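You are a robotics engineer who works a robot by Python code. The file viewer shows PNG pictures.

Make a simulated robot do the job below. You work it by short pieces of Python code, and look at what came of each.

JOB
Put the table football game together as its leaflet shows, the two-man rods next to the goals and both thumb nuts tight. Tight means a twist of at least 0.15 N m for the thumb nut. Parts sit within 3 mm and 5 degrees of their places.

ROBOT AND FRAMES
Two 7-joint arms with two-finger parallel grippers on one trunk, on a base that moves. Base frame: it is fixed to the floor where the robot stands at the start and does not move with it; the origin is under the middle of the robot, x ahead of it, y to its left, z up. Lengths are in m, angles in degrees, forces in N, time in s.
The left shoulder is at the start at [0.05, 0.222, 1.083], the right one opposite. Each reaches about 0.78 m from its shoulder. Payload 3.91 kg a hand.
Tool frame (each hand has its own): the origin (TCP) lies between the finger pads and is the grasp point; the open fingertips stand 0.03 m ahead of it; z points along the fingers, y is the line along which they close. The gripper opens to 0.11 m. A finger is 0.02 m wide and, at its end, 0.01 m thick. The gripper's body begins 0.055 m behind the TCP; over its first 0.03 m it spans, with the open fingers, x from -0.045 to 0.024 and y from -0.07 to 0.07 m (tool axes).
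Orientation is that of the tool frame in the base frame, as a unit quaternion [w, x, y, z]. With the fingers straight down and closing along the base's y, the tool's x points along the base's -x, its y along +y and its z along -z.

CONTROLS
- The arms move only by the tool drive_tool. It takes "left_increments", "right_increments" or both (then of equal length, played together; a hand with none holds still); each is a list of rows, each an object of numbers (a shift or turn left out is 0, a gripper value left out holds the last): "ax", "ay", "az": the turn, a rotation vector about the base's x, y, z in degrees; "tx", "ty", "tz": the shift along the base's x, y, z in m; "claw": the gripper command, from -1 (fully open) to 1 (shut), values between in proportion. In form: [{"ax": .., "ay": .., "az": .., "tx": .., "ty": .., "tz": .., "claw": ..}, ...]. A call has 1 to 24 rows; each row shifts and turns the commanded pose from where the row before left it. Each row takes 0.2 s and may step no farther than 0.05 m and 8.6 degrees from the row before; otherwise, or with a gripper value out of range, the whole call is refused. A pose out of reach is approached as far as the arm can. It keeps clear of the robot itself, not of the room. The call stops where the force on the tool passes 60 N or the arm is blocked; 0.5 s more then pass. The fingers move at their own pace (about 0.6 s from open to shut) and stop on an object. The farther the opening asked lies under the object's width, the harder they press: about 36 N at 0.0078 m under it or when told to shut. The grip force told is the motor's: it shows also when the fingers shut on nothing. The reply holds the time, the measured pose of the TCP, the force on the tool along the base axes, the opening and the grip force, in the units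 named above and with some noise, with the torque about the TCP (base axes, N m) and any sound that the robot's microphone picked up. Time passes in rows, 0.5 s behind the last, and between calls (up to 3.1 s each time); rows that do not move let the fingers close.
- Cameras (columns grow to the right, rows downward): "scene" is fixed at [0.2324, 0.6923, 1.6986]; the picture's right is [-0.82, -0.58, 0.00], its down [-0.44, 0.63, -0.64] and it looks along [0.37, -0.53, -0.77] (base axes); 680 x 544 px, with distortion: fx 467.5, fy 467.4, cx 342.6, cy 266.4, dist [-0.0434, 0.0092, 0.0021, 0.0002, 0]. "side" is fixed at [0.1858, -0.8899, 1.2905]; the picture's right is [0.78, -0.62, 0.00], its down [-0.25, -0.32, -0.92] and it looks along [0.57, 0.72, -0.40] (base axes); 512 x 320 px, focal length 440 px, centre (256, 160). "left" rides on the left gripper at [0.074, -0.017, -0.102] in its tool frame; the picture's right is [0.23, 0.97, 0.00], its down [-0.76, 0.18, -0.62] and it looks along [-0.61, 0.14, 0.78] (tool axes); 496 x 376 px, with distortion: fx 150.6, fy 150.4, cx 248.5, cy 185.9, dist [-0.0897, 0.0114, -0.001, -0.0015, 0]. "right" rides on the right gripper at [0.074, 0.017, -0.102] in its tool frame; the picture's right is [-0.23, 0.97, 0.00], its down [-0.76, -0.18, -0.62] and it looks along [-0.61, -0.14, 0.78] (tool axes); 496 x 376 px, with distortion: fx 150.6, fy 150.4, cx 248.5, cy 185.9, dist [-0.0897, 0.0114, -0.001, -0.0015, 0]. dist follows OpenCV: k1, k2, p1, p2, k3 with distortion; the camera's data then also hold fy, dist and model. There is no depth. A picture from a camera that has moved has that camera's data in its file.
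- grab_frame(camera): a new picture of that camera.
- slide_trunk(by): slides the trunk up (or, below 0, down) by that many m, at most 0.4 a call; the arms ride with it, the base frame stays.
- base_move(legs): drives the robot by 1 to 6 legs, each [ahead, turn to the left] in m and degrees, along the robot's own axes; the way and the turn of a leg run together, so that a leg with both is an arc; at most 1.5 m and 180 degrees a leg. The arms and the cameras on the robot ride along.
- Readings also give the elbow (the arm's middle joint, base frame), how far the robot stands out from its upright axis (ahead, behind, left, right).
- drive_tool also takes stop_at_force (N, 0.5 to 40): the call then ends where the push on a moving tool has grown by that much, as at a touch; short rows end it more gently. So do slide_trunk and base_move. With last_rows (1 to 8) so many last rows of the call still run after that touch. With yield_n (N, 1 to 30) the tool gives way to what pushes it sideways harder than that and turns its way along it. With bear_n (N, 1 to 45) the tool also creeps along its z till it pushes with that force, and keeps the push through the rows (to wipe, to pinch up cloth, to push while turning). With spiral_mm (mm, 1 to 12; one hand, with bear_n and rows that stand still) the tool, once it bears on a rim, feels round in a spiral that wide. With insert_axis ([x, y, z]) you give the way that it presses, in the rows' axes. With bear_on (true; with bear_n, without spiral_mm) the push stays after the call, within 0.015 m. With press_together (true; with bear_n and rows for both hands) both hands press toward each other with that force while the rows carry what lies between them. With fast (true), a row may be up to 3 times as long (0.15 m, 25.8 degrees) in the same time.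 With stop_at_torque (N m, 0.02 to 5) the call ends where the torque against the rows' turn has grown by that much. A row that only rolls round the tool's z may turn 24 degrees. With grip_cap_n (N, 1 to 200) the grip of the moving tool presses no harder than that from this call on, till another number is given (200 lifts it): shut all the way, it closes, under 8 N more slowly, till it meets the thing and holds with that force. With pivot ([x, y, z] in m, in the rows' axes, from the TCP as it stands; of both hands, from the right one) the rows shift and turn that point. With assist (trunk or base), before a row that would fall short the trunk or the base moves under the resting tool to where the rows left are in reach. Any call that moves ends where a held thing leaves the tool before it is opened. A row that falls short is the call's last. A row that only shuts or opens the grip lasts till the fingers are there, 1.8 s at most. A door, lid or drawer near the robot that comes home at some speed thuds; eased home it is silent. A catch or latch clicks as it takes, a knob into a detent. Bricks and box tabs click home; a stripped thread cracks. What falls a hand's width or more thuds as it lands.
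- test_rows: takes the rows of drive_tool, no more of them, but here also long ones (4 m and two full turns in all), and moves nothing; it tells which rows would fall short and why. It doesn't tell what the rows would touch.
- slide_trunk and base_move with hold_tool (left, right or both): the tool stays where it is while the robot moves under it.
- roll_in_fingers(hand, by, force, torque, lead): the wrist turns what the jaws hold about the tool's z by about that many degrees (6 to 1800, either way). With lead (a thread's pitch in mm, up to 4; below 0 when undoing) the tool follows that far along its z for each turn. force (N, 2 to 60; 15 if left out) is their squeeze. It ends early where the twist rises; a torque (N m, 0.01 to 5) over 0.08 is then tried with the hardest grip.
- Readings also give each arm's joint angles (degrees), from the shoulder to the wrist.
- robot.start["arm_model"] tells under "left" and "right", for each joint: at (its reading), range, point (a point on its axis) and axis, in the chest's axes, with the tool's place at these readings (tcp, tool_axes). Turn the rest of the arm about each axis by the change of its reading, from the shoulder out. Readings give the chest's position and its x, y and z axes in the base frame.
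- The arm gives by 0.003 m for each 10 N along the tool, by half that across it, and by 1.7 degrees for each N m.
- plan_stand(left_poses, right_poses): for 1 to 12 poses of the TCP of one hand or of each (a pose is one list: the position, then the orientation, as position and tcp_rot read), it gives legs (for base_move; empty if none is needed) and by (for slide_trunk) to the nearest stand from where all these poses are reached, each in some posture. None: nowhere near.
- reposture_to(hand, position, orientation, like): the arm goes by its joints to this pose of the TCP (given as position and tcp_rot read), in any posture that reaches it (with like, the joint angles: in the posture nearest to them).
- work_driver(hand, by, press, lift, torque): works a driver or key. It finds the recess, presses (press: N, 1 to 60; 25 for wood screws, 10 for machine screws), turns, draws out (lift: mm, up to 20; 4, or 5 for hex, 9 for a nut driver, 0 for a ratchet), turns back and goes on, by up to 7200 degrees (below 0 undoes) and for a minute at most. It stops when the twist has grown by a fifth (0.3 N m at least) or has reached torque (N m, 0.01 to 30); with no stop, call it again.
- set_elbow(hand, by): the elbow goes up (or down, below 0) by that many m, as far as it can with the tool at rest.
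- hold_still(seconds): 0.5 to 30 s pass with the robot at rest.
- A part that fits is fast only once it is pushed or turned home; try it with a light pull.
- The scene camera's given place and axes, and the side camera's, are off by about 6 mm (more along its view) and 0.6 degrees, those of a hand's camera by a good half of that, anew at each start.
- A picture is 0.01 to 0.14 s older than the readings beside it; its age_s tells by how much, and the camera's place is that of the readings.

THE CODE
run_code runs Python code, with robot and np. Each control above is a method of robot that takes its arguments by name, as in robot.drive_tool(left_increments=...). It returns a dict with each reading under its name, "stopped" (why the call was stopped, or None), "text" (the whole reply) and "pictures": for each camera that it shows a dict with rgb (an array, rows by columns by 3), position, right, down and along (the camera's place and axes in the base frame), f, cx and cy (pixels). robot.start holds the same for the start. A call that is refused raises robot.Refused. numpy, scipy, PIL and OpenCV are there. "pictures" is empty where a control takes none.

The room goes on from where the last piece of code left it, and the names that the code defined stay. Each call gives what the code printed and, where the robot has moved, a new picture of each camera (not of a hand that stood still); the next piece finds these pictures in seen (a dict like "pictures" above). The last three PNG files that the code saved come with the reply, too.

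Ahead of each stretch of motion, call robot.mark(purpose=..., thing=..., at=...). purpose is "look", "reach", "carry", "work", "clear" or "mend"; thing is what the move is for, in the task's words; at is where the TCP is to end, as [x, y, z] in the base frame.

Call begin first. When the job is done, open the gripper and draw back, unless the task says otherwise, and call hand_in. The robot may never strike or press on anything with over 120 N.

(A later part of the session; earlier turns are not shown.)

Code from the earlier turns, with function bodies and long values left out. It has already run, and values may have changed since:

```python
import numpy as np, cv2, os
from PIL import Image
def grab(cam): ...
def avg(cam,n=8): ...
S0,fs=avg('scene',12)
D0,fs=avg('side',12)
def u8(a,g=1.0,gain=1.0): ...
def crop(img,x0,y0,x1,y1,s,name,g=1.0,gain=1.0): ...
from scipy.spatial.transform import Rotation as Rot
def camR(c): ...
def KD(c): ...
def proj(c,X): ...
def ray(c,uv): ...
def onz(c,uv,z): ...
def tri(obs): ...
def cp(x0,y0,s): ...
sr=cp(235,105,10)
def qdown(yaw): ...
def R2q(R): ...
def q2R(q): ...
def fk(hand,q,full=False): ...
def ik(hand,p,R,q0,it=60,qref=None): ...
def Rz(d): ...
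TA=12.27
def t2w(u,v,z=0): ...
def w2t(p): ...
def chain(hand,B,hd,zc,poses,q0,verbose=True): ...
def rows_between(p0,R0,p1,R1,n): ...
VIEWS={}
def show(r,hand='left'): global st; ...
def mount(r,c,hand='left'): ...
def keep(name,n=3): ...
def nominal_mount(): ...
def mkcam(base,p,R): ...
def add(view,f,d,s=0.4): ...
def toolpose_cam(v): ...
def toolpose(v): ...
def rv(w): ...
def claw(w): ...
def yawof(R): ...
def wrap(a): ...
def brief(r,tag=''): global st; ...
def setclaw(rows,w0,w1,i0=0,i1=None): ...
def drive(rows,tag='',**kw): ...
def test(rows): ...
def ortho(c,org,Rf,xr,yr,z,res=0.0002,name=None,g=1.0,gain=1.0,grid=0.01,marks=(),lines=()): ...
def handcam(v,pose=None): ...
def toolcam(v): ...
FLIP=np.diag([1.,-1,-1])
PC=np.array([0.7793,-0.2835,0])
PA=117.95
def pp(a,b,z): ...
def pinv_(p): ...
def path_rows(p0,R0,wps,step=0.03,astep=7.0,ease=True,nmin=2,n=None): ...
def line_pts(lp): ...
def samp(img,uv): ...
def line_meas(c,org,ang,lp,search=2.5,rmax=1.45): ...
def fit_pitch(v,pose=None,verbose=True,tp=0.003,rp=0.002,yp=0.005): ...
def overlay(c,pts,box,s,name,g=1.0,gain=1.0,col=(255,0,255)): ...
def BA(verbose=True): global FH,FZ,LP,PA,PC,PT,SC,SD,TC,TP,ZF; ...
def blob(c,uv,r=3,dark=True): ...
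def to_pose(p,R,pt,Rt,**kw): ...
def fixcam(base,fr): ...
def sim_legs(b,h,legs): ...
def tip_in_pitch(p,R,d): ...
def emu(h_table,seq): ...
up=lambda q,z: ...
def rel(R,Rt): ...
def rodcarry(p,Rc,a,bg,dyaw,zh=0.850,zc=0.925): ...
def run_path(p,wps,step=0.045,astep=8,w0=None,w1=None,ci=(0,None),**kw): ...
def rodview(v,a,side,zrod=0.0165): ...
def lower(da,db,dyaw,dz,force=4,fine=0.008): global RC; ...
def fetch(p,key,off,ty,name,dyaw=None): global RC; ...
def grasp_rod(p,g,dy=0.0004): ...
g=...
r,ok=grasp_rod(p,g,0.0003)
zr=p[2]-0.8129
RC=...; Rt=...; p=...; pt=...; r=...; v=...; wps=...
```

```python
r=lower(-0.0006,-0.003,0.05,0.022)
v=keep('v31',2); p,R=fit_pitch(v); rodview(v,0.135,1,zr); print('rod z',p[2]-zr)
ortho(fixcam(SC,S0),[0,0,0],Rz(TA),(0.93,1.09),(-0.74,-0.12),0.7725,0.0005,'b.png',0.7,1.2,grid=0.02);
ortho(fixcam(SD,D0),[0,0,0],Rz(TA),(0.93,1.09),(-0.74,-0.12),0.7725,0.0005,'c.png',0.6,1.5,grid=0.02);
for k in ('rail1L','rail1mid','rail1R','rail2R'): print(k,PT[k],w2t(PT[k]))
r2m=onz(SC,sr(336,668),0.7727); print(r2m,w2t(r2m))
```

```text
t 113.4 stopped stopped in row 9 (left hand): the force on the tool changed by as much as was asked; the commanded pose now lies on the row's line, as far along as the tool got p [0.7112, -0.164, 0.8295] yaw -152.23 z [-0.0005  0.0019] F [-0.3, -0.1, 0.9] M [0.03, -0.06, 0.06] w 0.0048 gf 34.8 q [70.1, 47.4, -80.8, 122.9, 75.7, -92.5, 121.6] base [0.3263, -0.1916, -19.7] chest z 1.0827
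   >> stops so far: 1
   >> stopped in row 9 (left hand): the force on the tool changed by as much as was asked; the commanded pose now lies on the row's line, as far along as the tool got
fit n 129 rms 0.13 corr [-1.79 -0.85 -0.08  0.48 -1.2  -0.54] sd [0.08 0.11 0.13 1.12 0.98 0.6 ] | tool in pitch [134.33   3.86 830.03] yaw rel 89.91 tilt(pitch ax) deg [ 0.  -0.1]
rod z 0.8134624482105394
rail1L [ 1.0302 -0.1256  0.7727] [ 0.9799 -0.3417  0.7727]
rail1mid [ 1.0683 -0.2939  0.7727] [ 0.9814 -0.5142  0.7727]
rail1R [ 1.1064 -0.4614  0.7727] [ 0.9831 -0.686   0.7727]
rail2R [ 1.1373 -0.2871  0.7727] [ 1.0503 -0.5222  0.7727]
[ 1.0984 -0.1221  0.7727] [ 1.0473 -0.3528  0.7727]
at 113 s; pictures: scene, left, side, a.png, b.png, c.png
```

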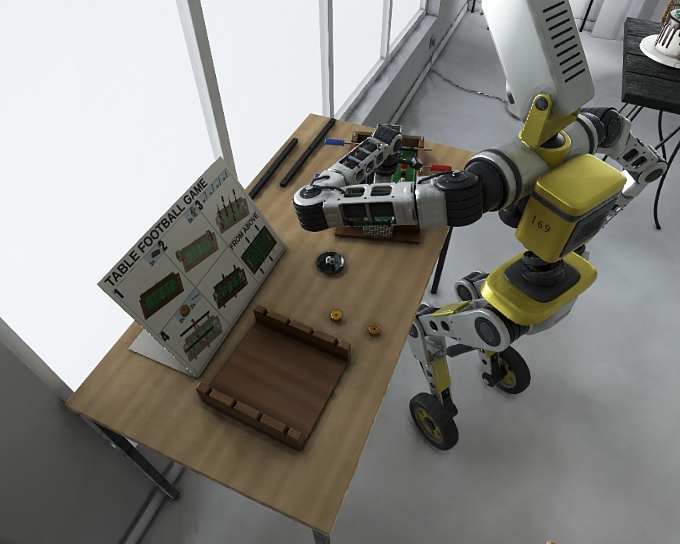

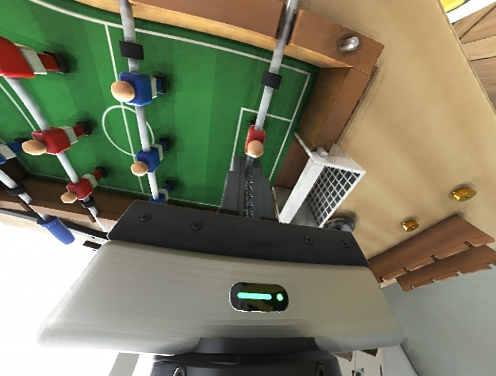

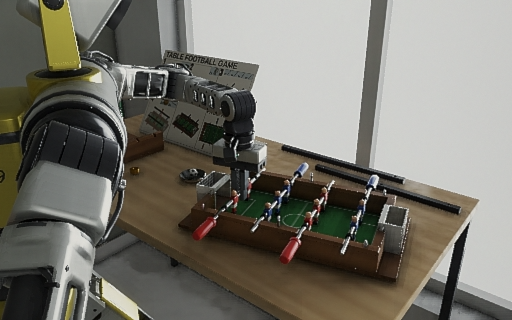

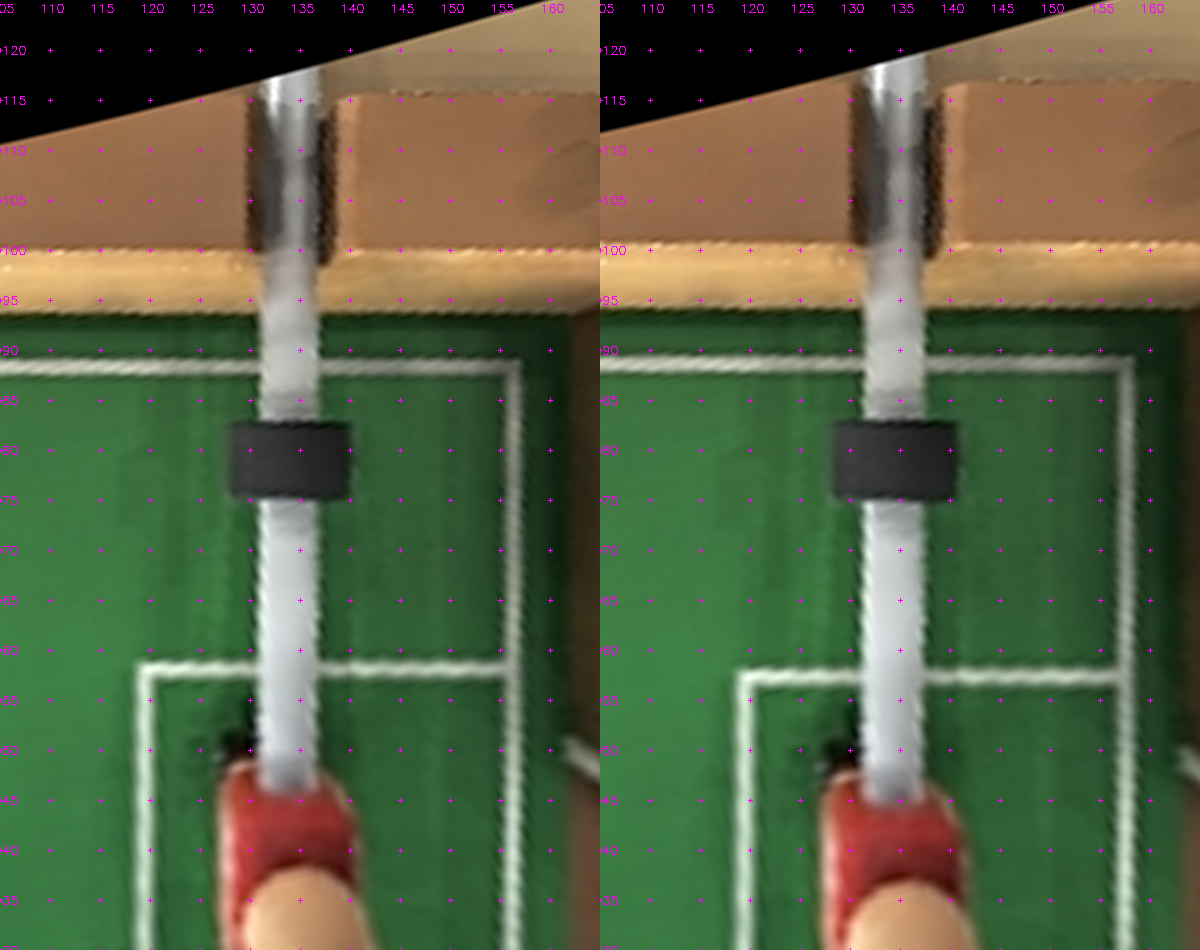

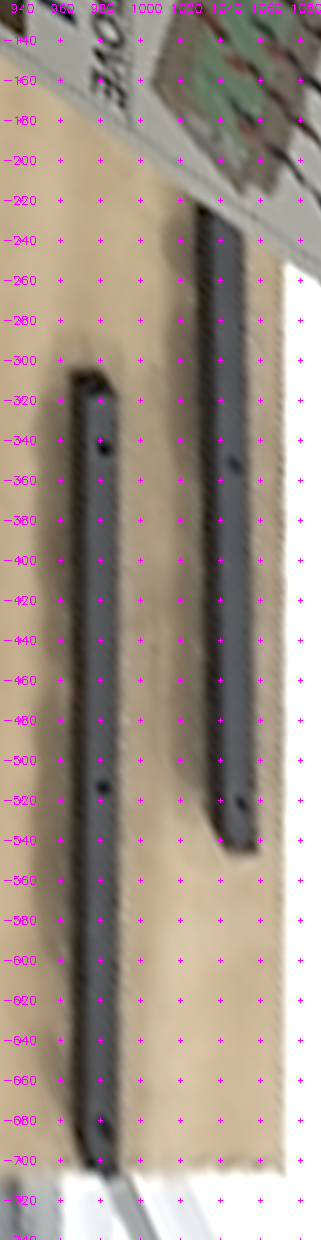

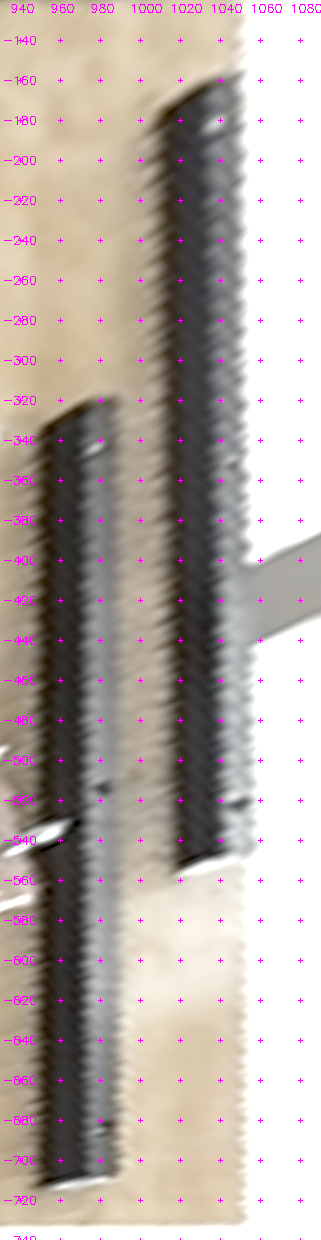

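```python
def plan_ray(c,uv):
    d=Rz(-TA)@ray(c,uv)[0]; return w2t(c['position']),d
def inter(a,b):
    (p1,d1),(p2,d2)=a,b; t=np.linalg.solve(np.c_[d1[:2],-d2[:2]],(p2-p1)[:2]); return np.round(p1+d1*t[0],3)
for s_ in [(185,20),(203,20),(320,40),(332,40),(385,20),(393,20)]:
    print(s_,[inter(plan_ray(SC,s_),plan_ray(SD,d_)) for d_ in[(160,30),(178,30),(368,60),(388,60)]])
crop(S0['rgb'],280,0,480,160,6,'a.png',1.2)
crop(VIEWS['v10']['rgb'],300,0,496,260,5,'b.png',1.2)
```

```text
(185, 20) [array([0.821, 0.121, 1.44 ]), array([0.854, 0.083, 1.421]), array([ 1.216, -0.334,  1.214]), array([ 1.256, -0.379,  1.191])]
(203, 20) [array([0.806, 0.103, 1.436]), array([0.837, 0.064, 1.417]), array([ 1.176, -0.353,  1.212]), array([ 1.212, -0.398,  1.191])]
(320, 40) [array([ 0.697, -0.032,  1.372]), array([ 0.717, -0.074,  1.351]), array([ 0.911, -0.477,  1.155]), array([ 0.93 , -0.515,  1.137])]
(332, 40) [array([ 0.684, -0.049,  1.367]), array([ 0.703, -0.091,  1.347]), array([ 0.883, -0.49 ,  1.155]), array([ 0.9  , -0.528,  1.137])]
(385, 20) [array([ 0.623, -0.124,  1.38 ]), array([ 0.637, -0.167,  1.362]), array([ 0.76 , -0.547,  1.204]), array([ 0.771, -0.581,  1.19 ])]
(393, 20) [array([ 0.613, -0.136,  1.377]), array([ 0.626, -0.179,  1.36 ]), array([ 0.742, -0.556,  1.204]), array([ 0.752, -0.589,  1.19 ])]
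at 113 s; pictures: a.png, b.png
```

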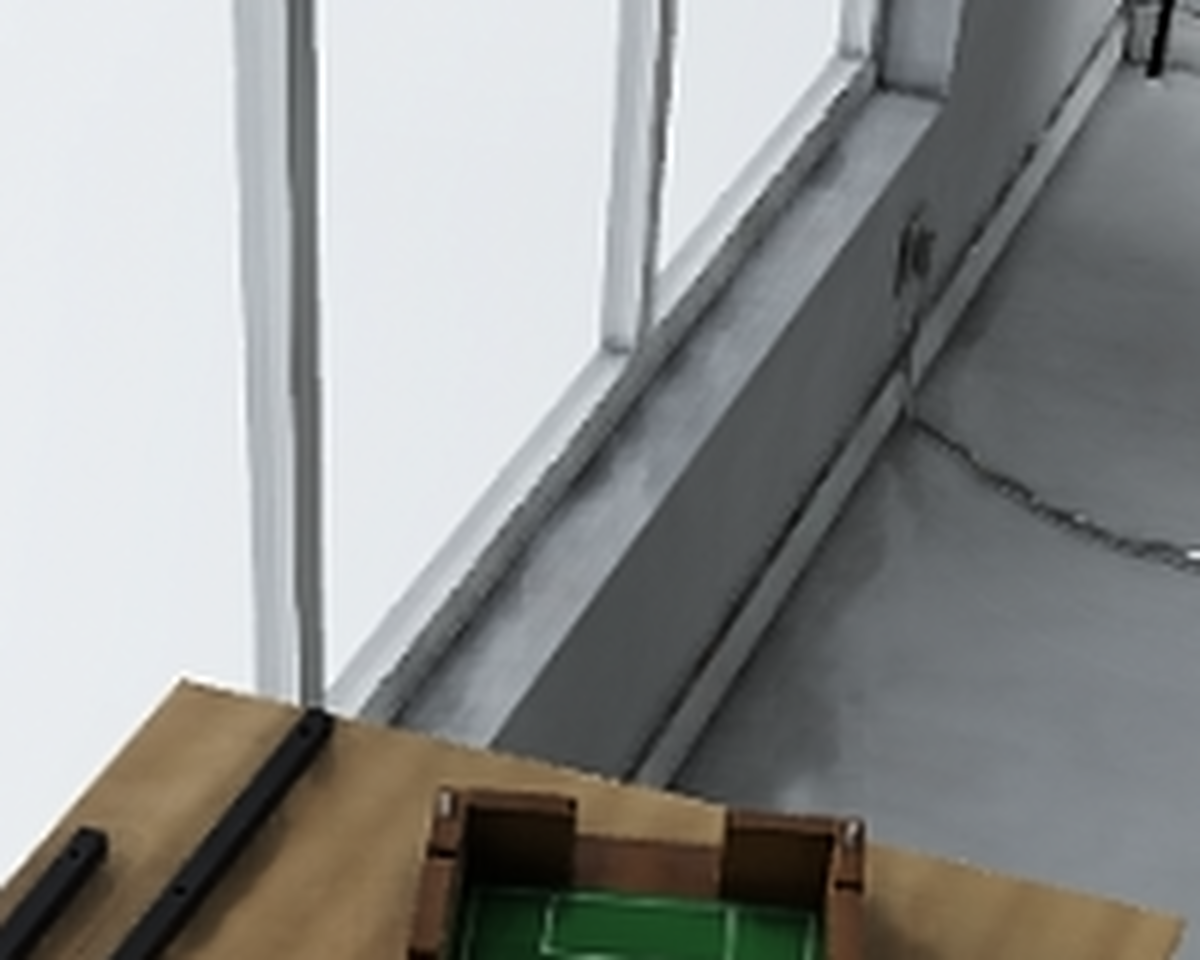

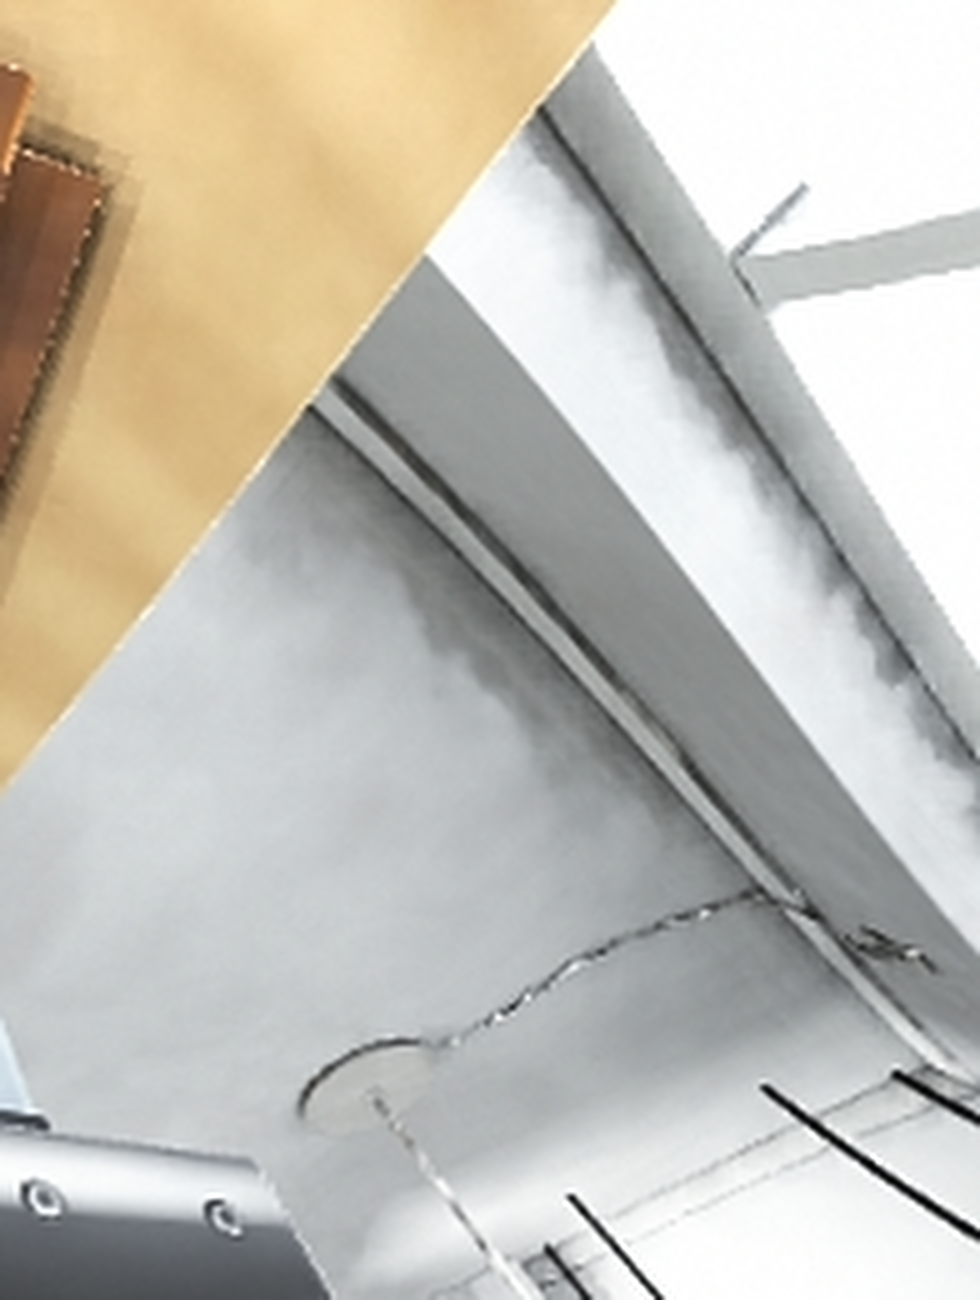

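```python
def qlean(yaw,l):
    R=qdown(yaw); return R@Rot.from_euler('y',-l,degrees=True).as_matrix()
print(qlean(0,12))
bw=np.array([0.3263,-0.1916,0]); hw=-19.7
pcur,Rcur=VIEWS['v31']['pose']
def emu2(h_table,dz,seq):
    dh=(h_table+TA)-hw; rows=[]; p=pcur.copy(); Rp=Rcur
    for (q,Rq) in seq:
        if Rq is None: q2=np.array(q); R2=Rp
        else: q2=bw+Rz(-dh)@(np.array(q)-bw)+[0,0,-dz]; R2=Rz(-dh)@Rq
        w=rel(Rp,R2); rows.append(dict(tx=q2[0]-p[0],ty=q2[1]-p[1],tz=q2[2]-p[2],ax=w[0],ay=w[1],az=w[2])); p=q2; Rp=R2
    return robot.test_rows(left_increments=rows)['text']
g1=t2w(0.9814,-0.526); g2=t2w(1.0473,-0.365)
for h,dz,l in[(-56,-0.09,0),(-56,-0.09,12),(-56,-0.09,20),(-64,-0.09,0),(-64,-0.09,12),(-64,-0.06,12),(-60,-0.08,15)]:
    Rr=qlean(103,l); Rp_=qlean(PA,l)
    print(h,dz,l,emu2(h,dz,[(up(pcur,0.92),None),(t2w(0.75,-0.4,0.92),qlean(150,0)),(up(g1,0.85),Rr),(up(g1,0.791),Rr),(up(g1,0.85),Rr),(pp(-0.012,-0.108,0.89),Rp_),(pp(-0.012,-0.108,0.848),Rp_),(pp(-0.012,-0.108,0.89),Rp_),
       (up(g2,0.85),Rr),(up(g2,0.791),Rr),(up(g2,0.85),Rr),(pp(-0.012,0.108,0.89),Rp_),(pp(-0.012,0.108,0.848),Rp_)]))
```

```text
[[ 0.9781  0.     -0.2079]
 [ 0.     -1.      0.    ]
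 [-0.2079  0.     -0.9781]]
-56 -0.09 0 left hand would fall short: row 3, 4, 5, 9, 11 (row 3: the arm is stretched; short by 0.02 m and 3.0 degrees; another posture of the arm reaches the last pose; with assist the robot looks for a place from which the rows are in reach)
-56 -0.09 12 every row is in reach
-56 -0.09 20 every row is in reach
-64 -0.09 0 every row is in reach
-64 -0.09 12 every row is in reach
-64 -0.06 12 every row is in reach
-60 -0.08 15 every row is in reach
at 113 s; pictures: scene, side
```

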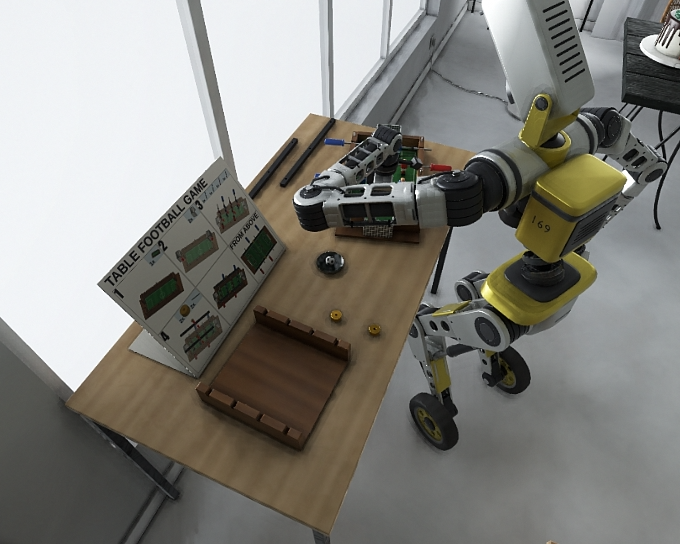

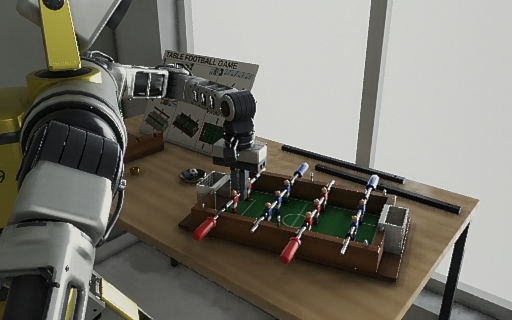

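```python
p,R=VIEWS['v31']['pose']
robot.mark(purpose='clear',thing='red two-man rod',at=[p[0],p[1],0.99])
drive([dict(claw=claw(0.024))])
tgt=t2w(0.755,-0.25,0.99); dy=-45
r=run_path(p,[(p+[0,0,0.04],(0,0,0)),(tgt,(0,0,dy))],step=0.03,w0=0.024,w1=0.04,ci=(4,6)); RC=Rz(dy)@RC
robot.mark(purpose='reach',thing='first rail',at=[g1[0],g1[1],0.791])
r=brief(robot.slide_trunk(by=-0.08))
if not r['stopped']: r=brief(robot.base_move(legs=[[0,-31]]))
v=keep('v32',1); p,R=toolpose(v); print(w2t(p),yawof(R),R[:,2])
```

```text
t 113.9 stopped None p [0.7112, -0.1641, 0.8295] yaw -152.23 z [-0.0005  0.0019] F [0.2, -0.6, -0.1] M [-0.03, -0.02, 0.01] w 0.0239 gf 0.0 q [70.1, 47.4, -80.8, 122.9, 75.7, -92.5, 121.6] base [0.3263, -0.1916, -19.7] chest z 1.0827
   >> stops so far: 1
rows 10
test: every row is in reach
 t 116.4 stopped None p [0.7926, -0.0825, 0.9906] yaw 162.64 z [-0.0009 -0.0059] F [-0.3, 0.0, 1.0] M [0.0, 0.0, 0.0] w 0.0397 gf 0.0 q [91.7, 59.3, -72.4, 110.8, 98.0, -107.2, 55.3] base [0.3263, -0.1916, -19.7] chest z 1.0812
   >> stops so far: 1
 t 118.0 stopped None p [0.7918, -0.0824, 0.9114] yaw 162.75 z [ 0.0014 -0.0043] F [0.4, -0.7, -0.5] M [-0.02, 0.01, -0.01] w 0.0397 gf 0.2 q [91.2, 59.4, -72.4, 111.0, 97.6, -106.9, 55.4] base [0.3263, -0.1916, -19.7] chest z 1.0026
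   >> stops so far: 1
 t 119.9 stopped None p [0.7831, -0.336, 0.9108] yaw 131.84 z [-0.0024 -0.0055] F [0.0, -1.2, 0.7] M [0.0, -0.03, -0.01] w 0.0397 gf 0.1 q [91.2, 59.3, -72.4, 110.9, 97.6, -107.0, 55.4] base [0.3265, -0.194, -50.3] chest z 1.0026
   >> stops so far: 1
[ 0.6947 -0.4946  0.911 ] 132.00294904535176 [-0.0019 -0.0041 -1.    ]
at 120 s; pictures: scene, right, left, side
```

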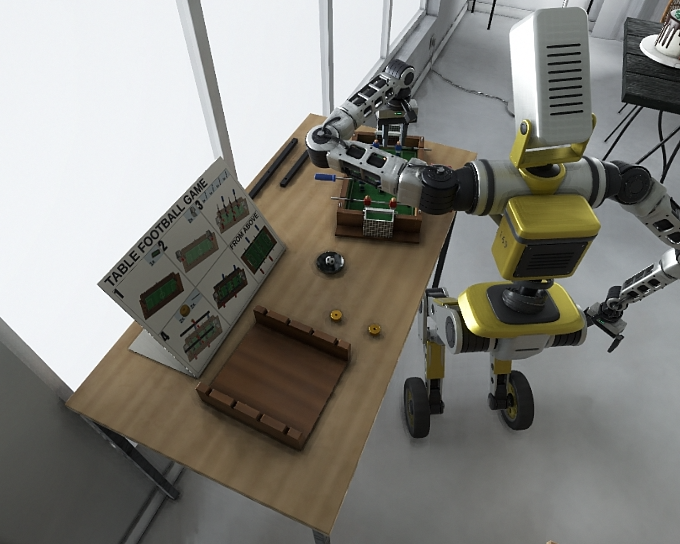

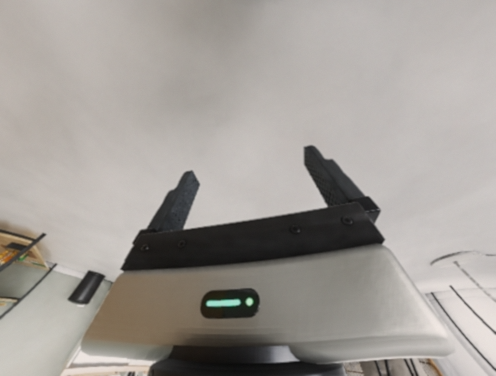

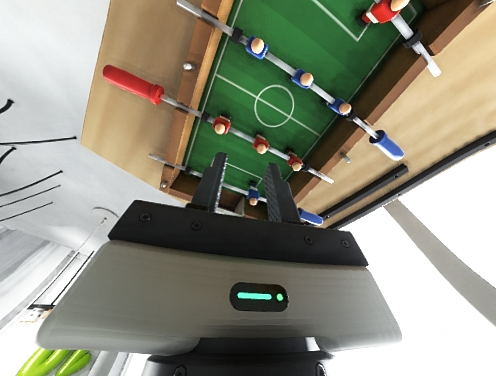

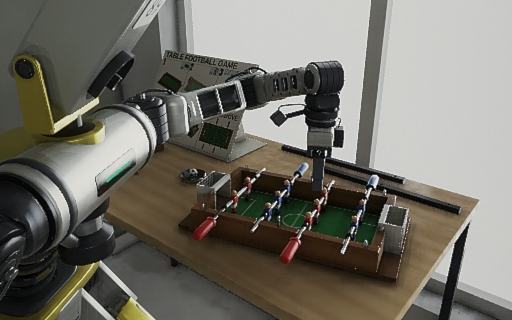

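```python
v=VIEWS['v32']; p,R=fit_pitch(v)
print('handle end',w2t(pp(-0.135,-0.2,0.813)))
ortho(handcam(v,(p,R)),[PC[0],PC[1],0],Rz(PA),(-0.2,0.2),(-0.23,0.23),0.8129,0.0004,'a.png',0.9,grid=0.02);
LEAN=8.0
RC=qdown(yawof(R))
Rr=qlean(102.8,LEAN)
def tcp_for(pt,Rt,d): return np.array(pt)-Rt@np.array(d)
h1=PT['rail1mid'].copy(); h1[2]=0.772
HG=np.array([0.013,0,0.0172])  # hole on the rail top, in tool axes
gr=tcp_for(h1,Rr,HG); print(gr,w2t(gr),[(gr+Rr@[x,0,0.0295])[2] for x in(-0.0095,0.0095)])
w=rel(RC,Rr)
r=run_path(p,[(t2w(0.90,-0.51,0.895),w*0.8),(up(gr,0.86),w),(up(gr,0.835),w)],step=0.035,w0=0.04,w1=0.032,ci=(3,4))
if r: RC=Rr
v=keep('v33',2); p,R=toolpose(v); print(p,yawof(R),R[:,2])
ortho(handcam(v),[h1[0],h1[1],0],Rz(102.8),(-0.12,0.13),(-0.04,0.08),0.772,0.00017,'b.png',0.7,grid=0.01);
```

```text
fit n 159 rms 0.12 corr [-2.35  1.2  -0.71 -0.2  -5.76  0.39] sd [0.39 0.22 0.16 1.29 2.48 0.61] | tool in pitch [-48.05  19.61 910.31] yaw rel 14.27 tilt(pitch ax) deg [-0.32 -0.08]
handle end [ 0.9276 -0.5181  0.813 ]
[ 1.0706 -0.3041  0.7908] [ 0.9815 -0.5247  0.7908] [np.float64(0.7629510975260801), np.float64(0.760306808607839)]
rows 12
test: every row is in reach
 t 122.9 stopped None p [1.0731, -0.3042, 0.8354] yaw 102.56 z [ 0.0251 -0.1378] F [-0.3, -0.6, 0.1] M [0.01, 0.03, 0.01] w 0.0319 gf 0.1 q [86.5, 48.3, -72.9, 35.9, 82.3, -90.6, -40.1] base [0.3265, -0.194, -50.3] chest z 1.0021
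   >> stops so far: 1
[ 1.0731 -0.3039  0.8356] 102.51680615990678 [ 0.0246 -0.1383 -0.9901]
at 123 s; pictures: scene, left, side, a.png, b.png
```

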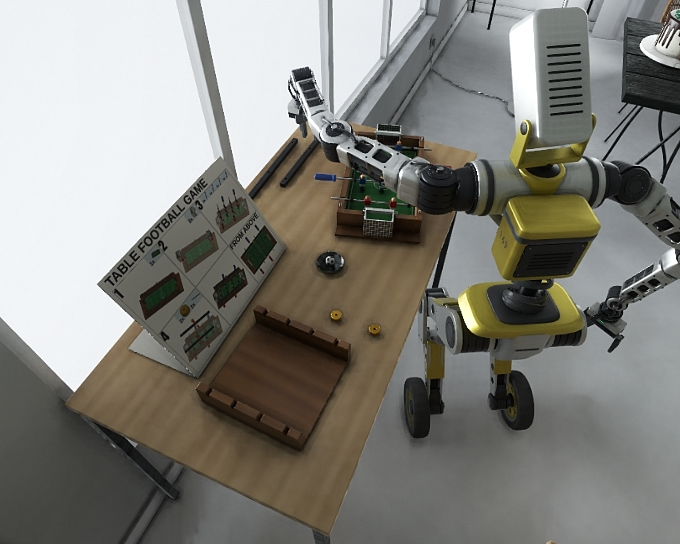

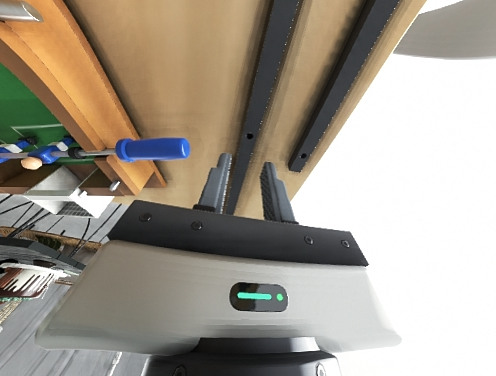

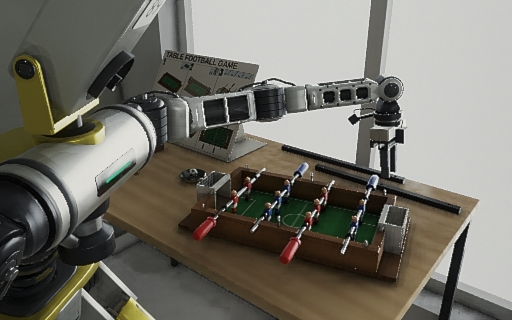

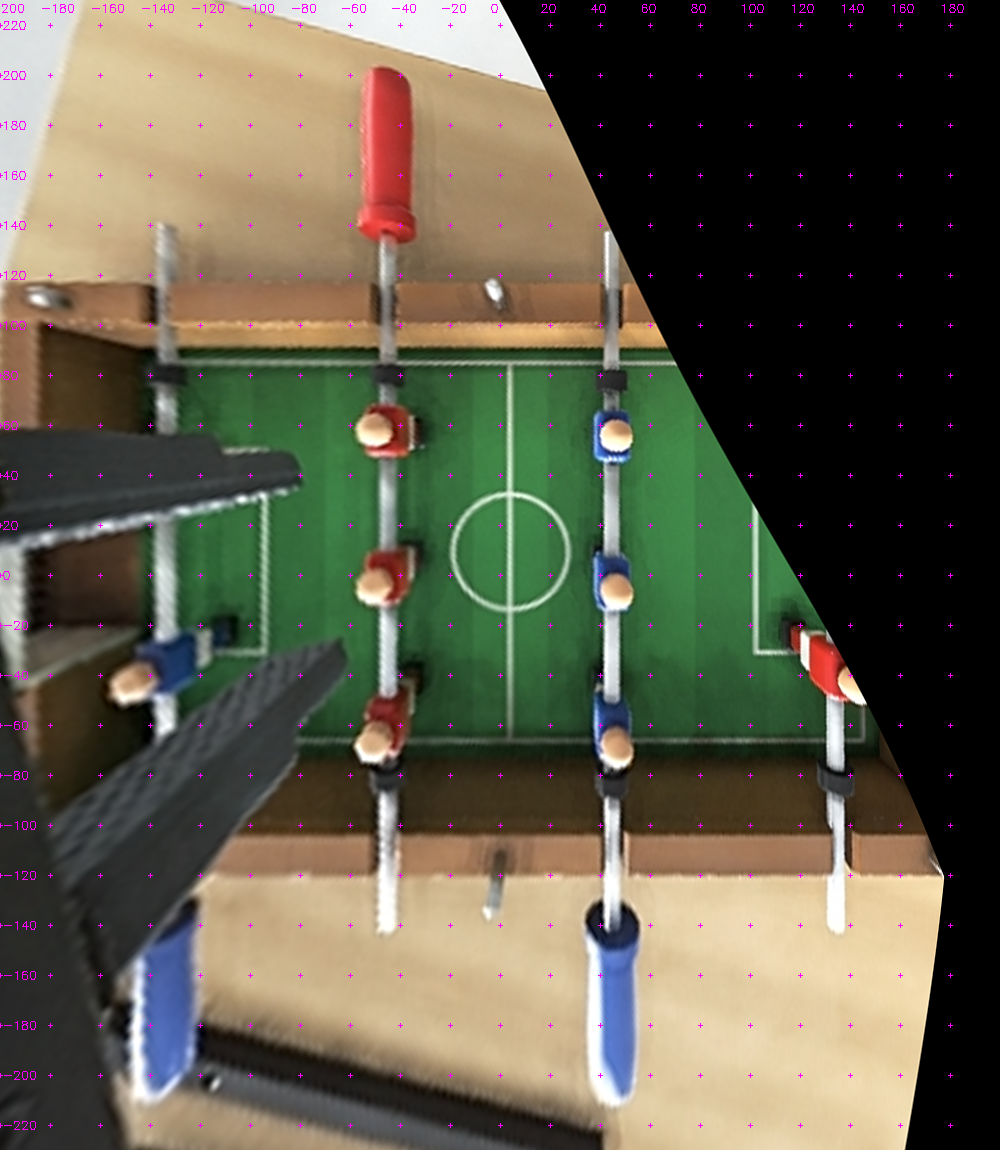

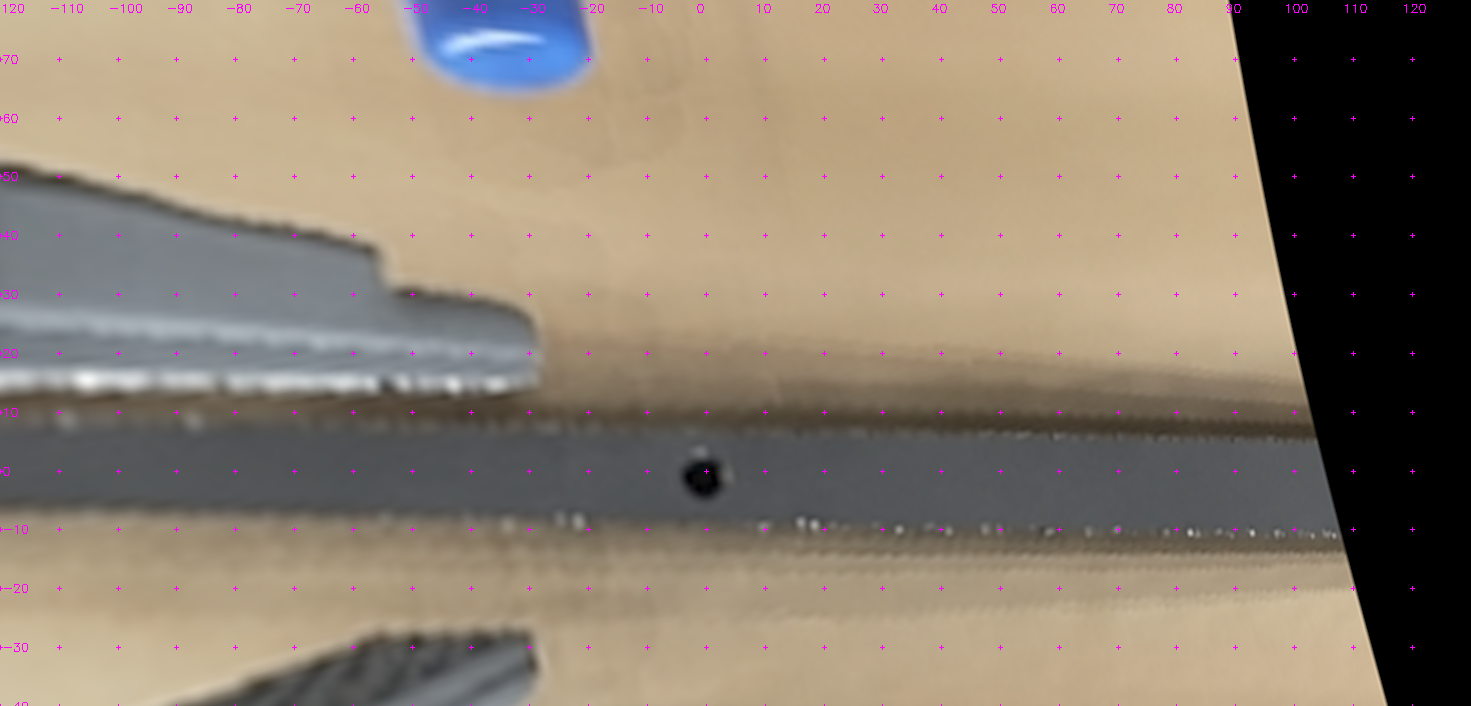

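```python
h1m=h1+Rz(102.8)@[-0.0005,-0.001,0]
Rr=qlean(101.85,LEAN); gr=tcp_for(h1m,Rr,(0.013,0,0.0187)); print(gr,[(gr+Rr@[x,0,0.0295])[2] for x in(-0.0095,0.0095)])
dyaw=101.85-yawof(R)
rows=path_rows(p,None,[(up(gr,0.812),(0,0,dyaw)),(gr,(0,0,dyaw))],step=0.012)
RC=Rz(dyaw)@RC
r=drive(rows,stop_at_force=5)
if not r['stopped']:
    r=drive([dict(claw=1.0)],grip_cap_n=34)
v=keep('v34',2); p,R=toolpose(v); print(p,yawof(R),R[:,2])
# frame of the rail in tool axes
RL_=Rot.from_euler('y',LEAN,degrees=True).as_matrix()@FLIP
def railview(v,dz,name,g=0.6):
    return ortho(toolcam(v),[0,0,0],RL_,(-0.03,0.125),(-0.02,0.02),-dz,0.0001,name,g,1.3,grid=0.005)
dz1=p[2]-0.772; print(dz1); railview(v,dz1,'a.png');
```

```text
[ 1.0715 -0.3042  0.7923] [np.float64(0.7644364996291925), np.float64(0.7617922107109513)]
 t 125.2 stopped None p [1.0702, -0.3057, 0.7913] yaw 102.14 z [ 0.0246 -0.1378] F [-0.4, 0.4, -0.4] M [0.02, -0.02, -0.04] w 0.0319 gf 0.0 q [80.8, 48.5, -71.8, 37.1, 82.8, -85.8, -40.0] base [0.3265, -0.194, -50.3] chest z 1.0021
   >> stops so far: 1
 t 125.8 stopped None p [1.0701, -0.3058, 0.7913] yaw 102.14 z [ 0.0246 -0.1378] F [-0.7, -0.7, -0.2] M [0.01, 0.02, -0.01] w 0.0149 gf 36.6 q [80.8, 48.5, -71.8, 37.1, 82.8, -85.8, -40.0] base [0.3265, -0.194, -50.3] chest z 1.0021
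   >> stops so far: 1
[ 1.0707 -0.3062  0.7916] 102.11483923878068 [ 0.0248 -0.1387 -0.99  ]
0.01960822944200835
at 126 s; pictures: scene, left, side, a.png
```

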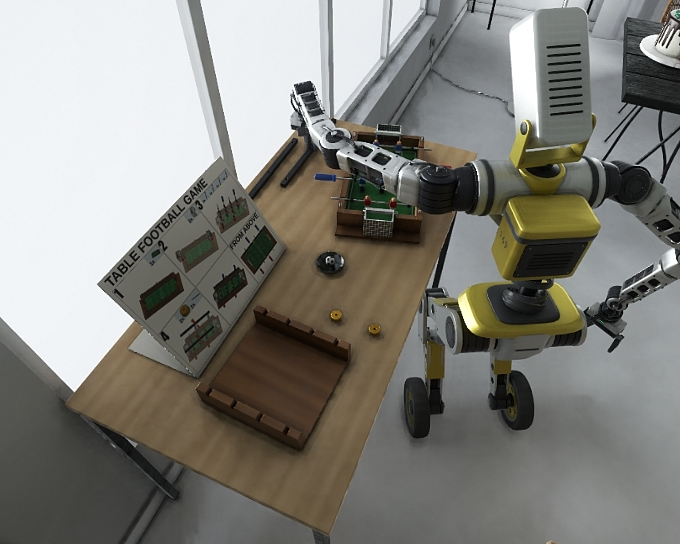

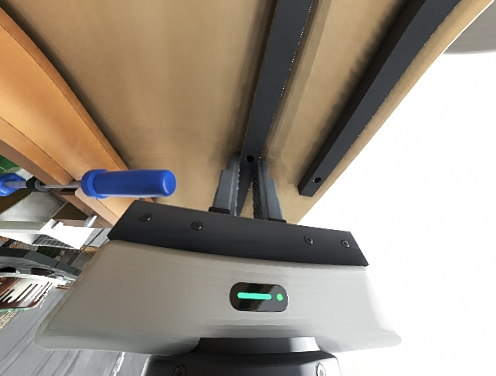

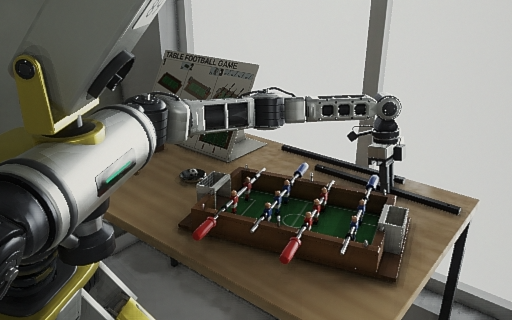

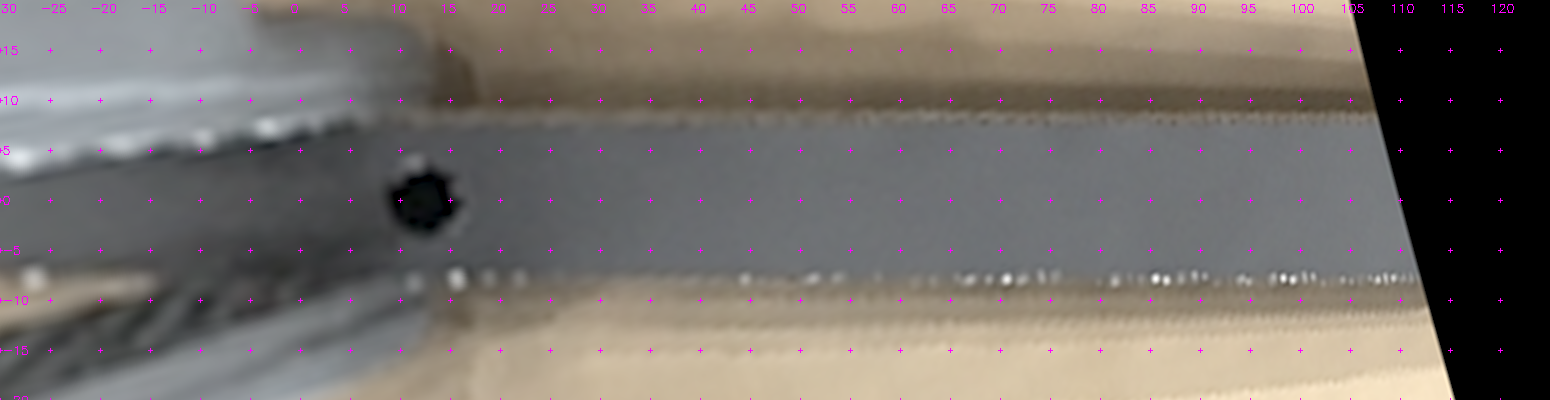

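```python
dyaw=PA-yawof(R)
tgt=pp(-0.0122,-0.108,0.877)
robot.mark(purpose='carry',thing='first rail',at=list(pp(-0.0122,-0.108,0.849)))
pt=w2t(p)
wps=[(t2w(pt[0]-0.003,pt[1]+0.003,0.825),(0,0,0)),(t2w(pt[0]-0.03,pt[1]+0.025,0.878),(0,0,dyaw*0.1)),(up(tgt*0.8+p*0.2,0.893),(0,0,dyaw*0.85)),(tgt,(0,0,dyaw))]
r=run_path(p,wps,step=0.025)
if r: RC=Rz(dyaw)@RC
v=keep('v35',3); p,R=fit_pitch(v)
railview(v,dz1,'a.png')
def wallview(v,side,z,name,ar=(-0.06,0.13)):
    p,R=v['pose']; ortho(handcam(v,(p,R)),[PC[0],PC[1],0],Rz(PA),ar,(side*0.108-0.03,side*0.108+0.03),z,0.000125,name,0.8,grid=0.005)
wallview(v,-1,p[2]-dz1,'b.png')
```

```text
rows 13
test: every row is in reach
 t 128.8 stopped None p [0.875, -0.2413, 0.8766] yaw 117.56 z [ 0.0651 -0.1235] F [1.4, -0.4, -0.3] M [-0.04, -0.04, 0.02] w 0.0149 gf 35.8 q [81.5, 82.9, -68.7, 111.6, 91.5, -94.7, 16.8] base [0.3265, -0.194, -50.3] chest z 1.0021
   >> stops so far: 1
fit n 157 rms 0.13 corr [-0.82  0.44  0.7  -0.12 -3.29  4.7 ] sd [0.18 0.13 0.29 1.08 1.34 0.61] | tool in pitch [  -9.08 -106.3   877.63] yaw rel 0.09 tilt(pitch ax) deg [-8.07 -0.17]
at 129 s; pictures: scene, left, side, a.png, b.png
```

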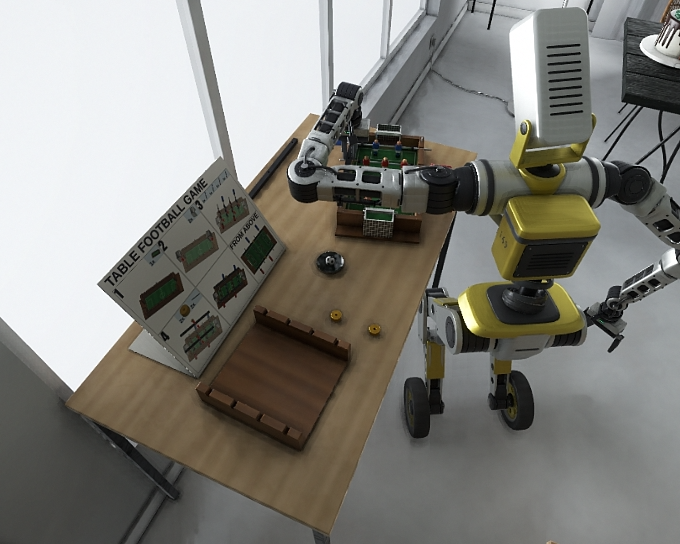

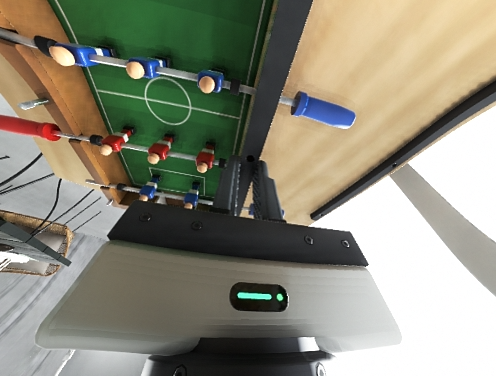

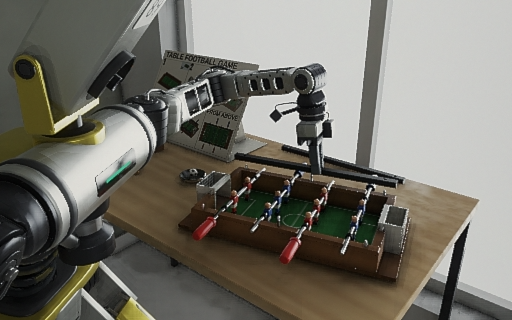

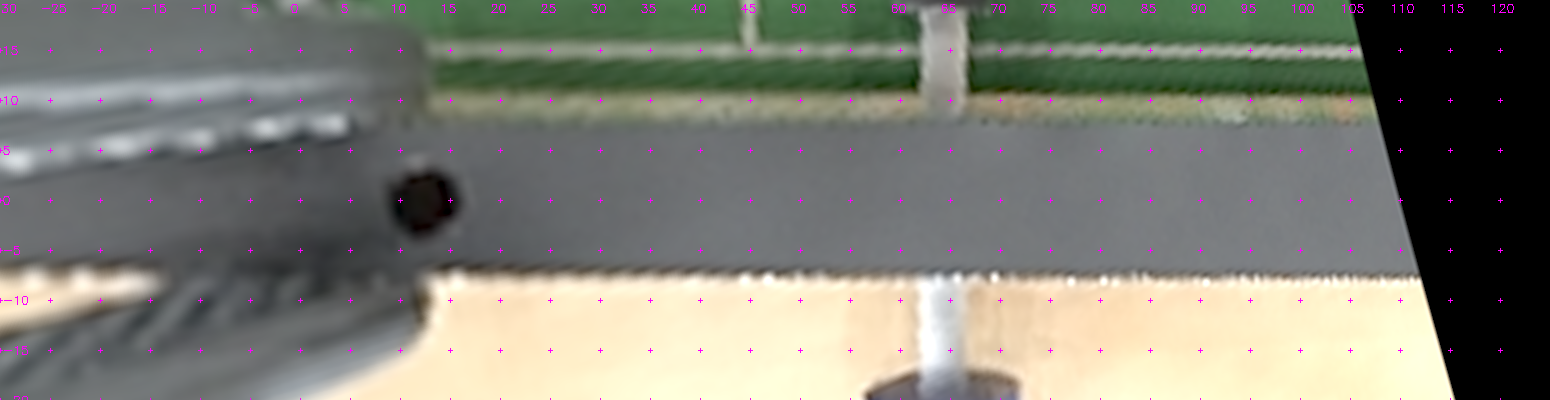

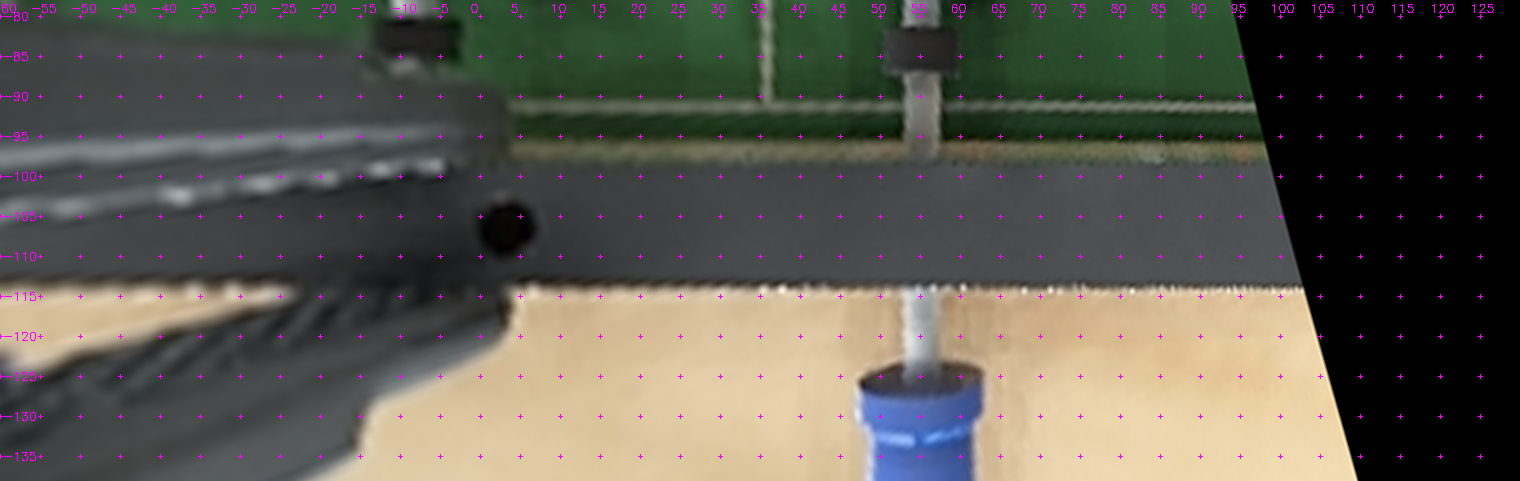

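```python
D6,_=avg('side',4)
zt=p[2]-dz1
def railcorners(a0,b0,zt): return [pp(a0+a,b0+b,z) for a in(-0.196,-0.17,0,0.17,0.196) for b in(-0.008,0.008) for z in(zt,zt-0.012) if not(b<0 and z<zt)]
c=fixcam(SD,D6); pts=proj(SD,railcorners(0.0033,-0.1065,zt)+[pp(0,-0.108,0.839),pp(0.17,-0.108,0.829),pp(-0.17,-0.108,0.829)])
overlay(c,pts,(228,145,268,180),16,'t1.png',0.7,1.3); overlay(c,pts,(295,155,335,190),16,'t2.png',0.7,1.3); overlay(c,pts,(372,165,412,200),16,'t3.png',0.7,1.3)
im=np.hstack([np.array(Image.open(f't{i}.png')) for i in(1,2,3)]); [os.remove(f't{i}.png') for i in(1,2,3)]; Image.fromarray(im).save('a.png')
```

```text
at 129 s; pictures: a.png
```

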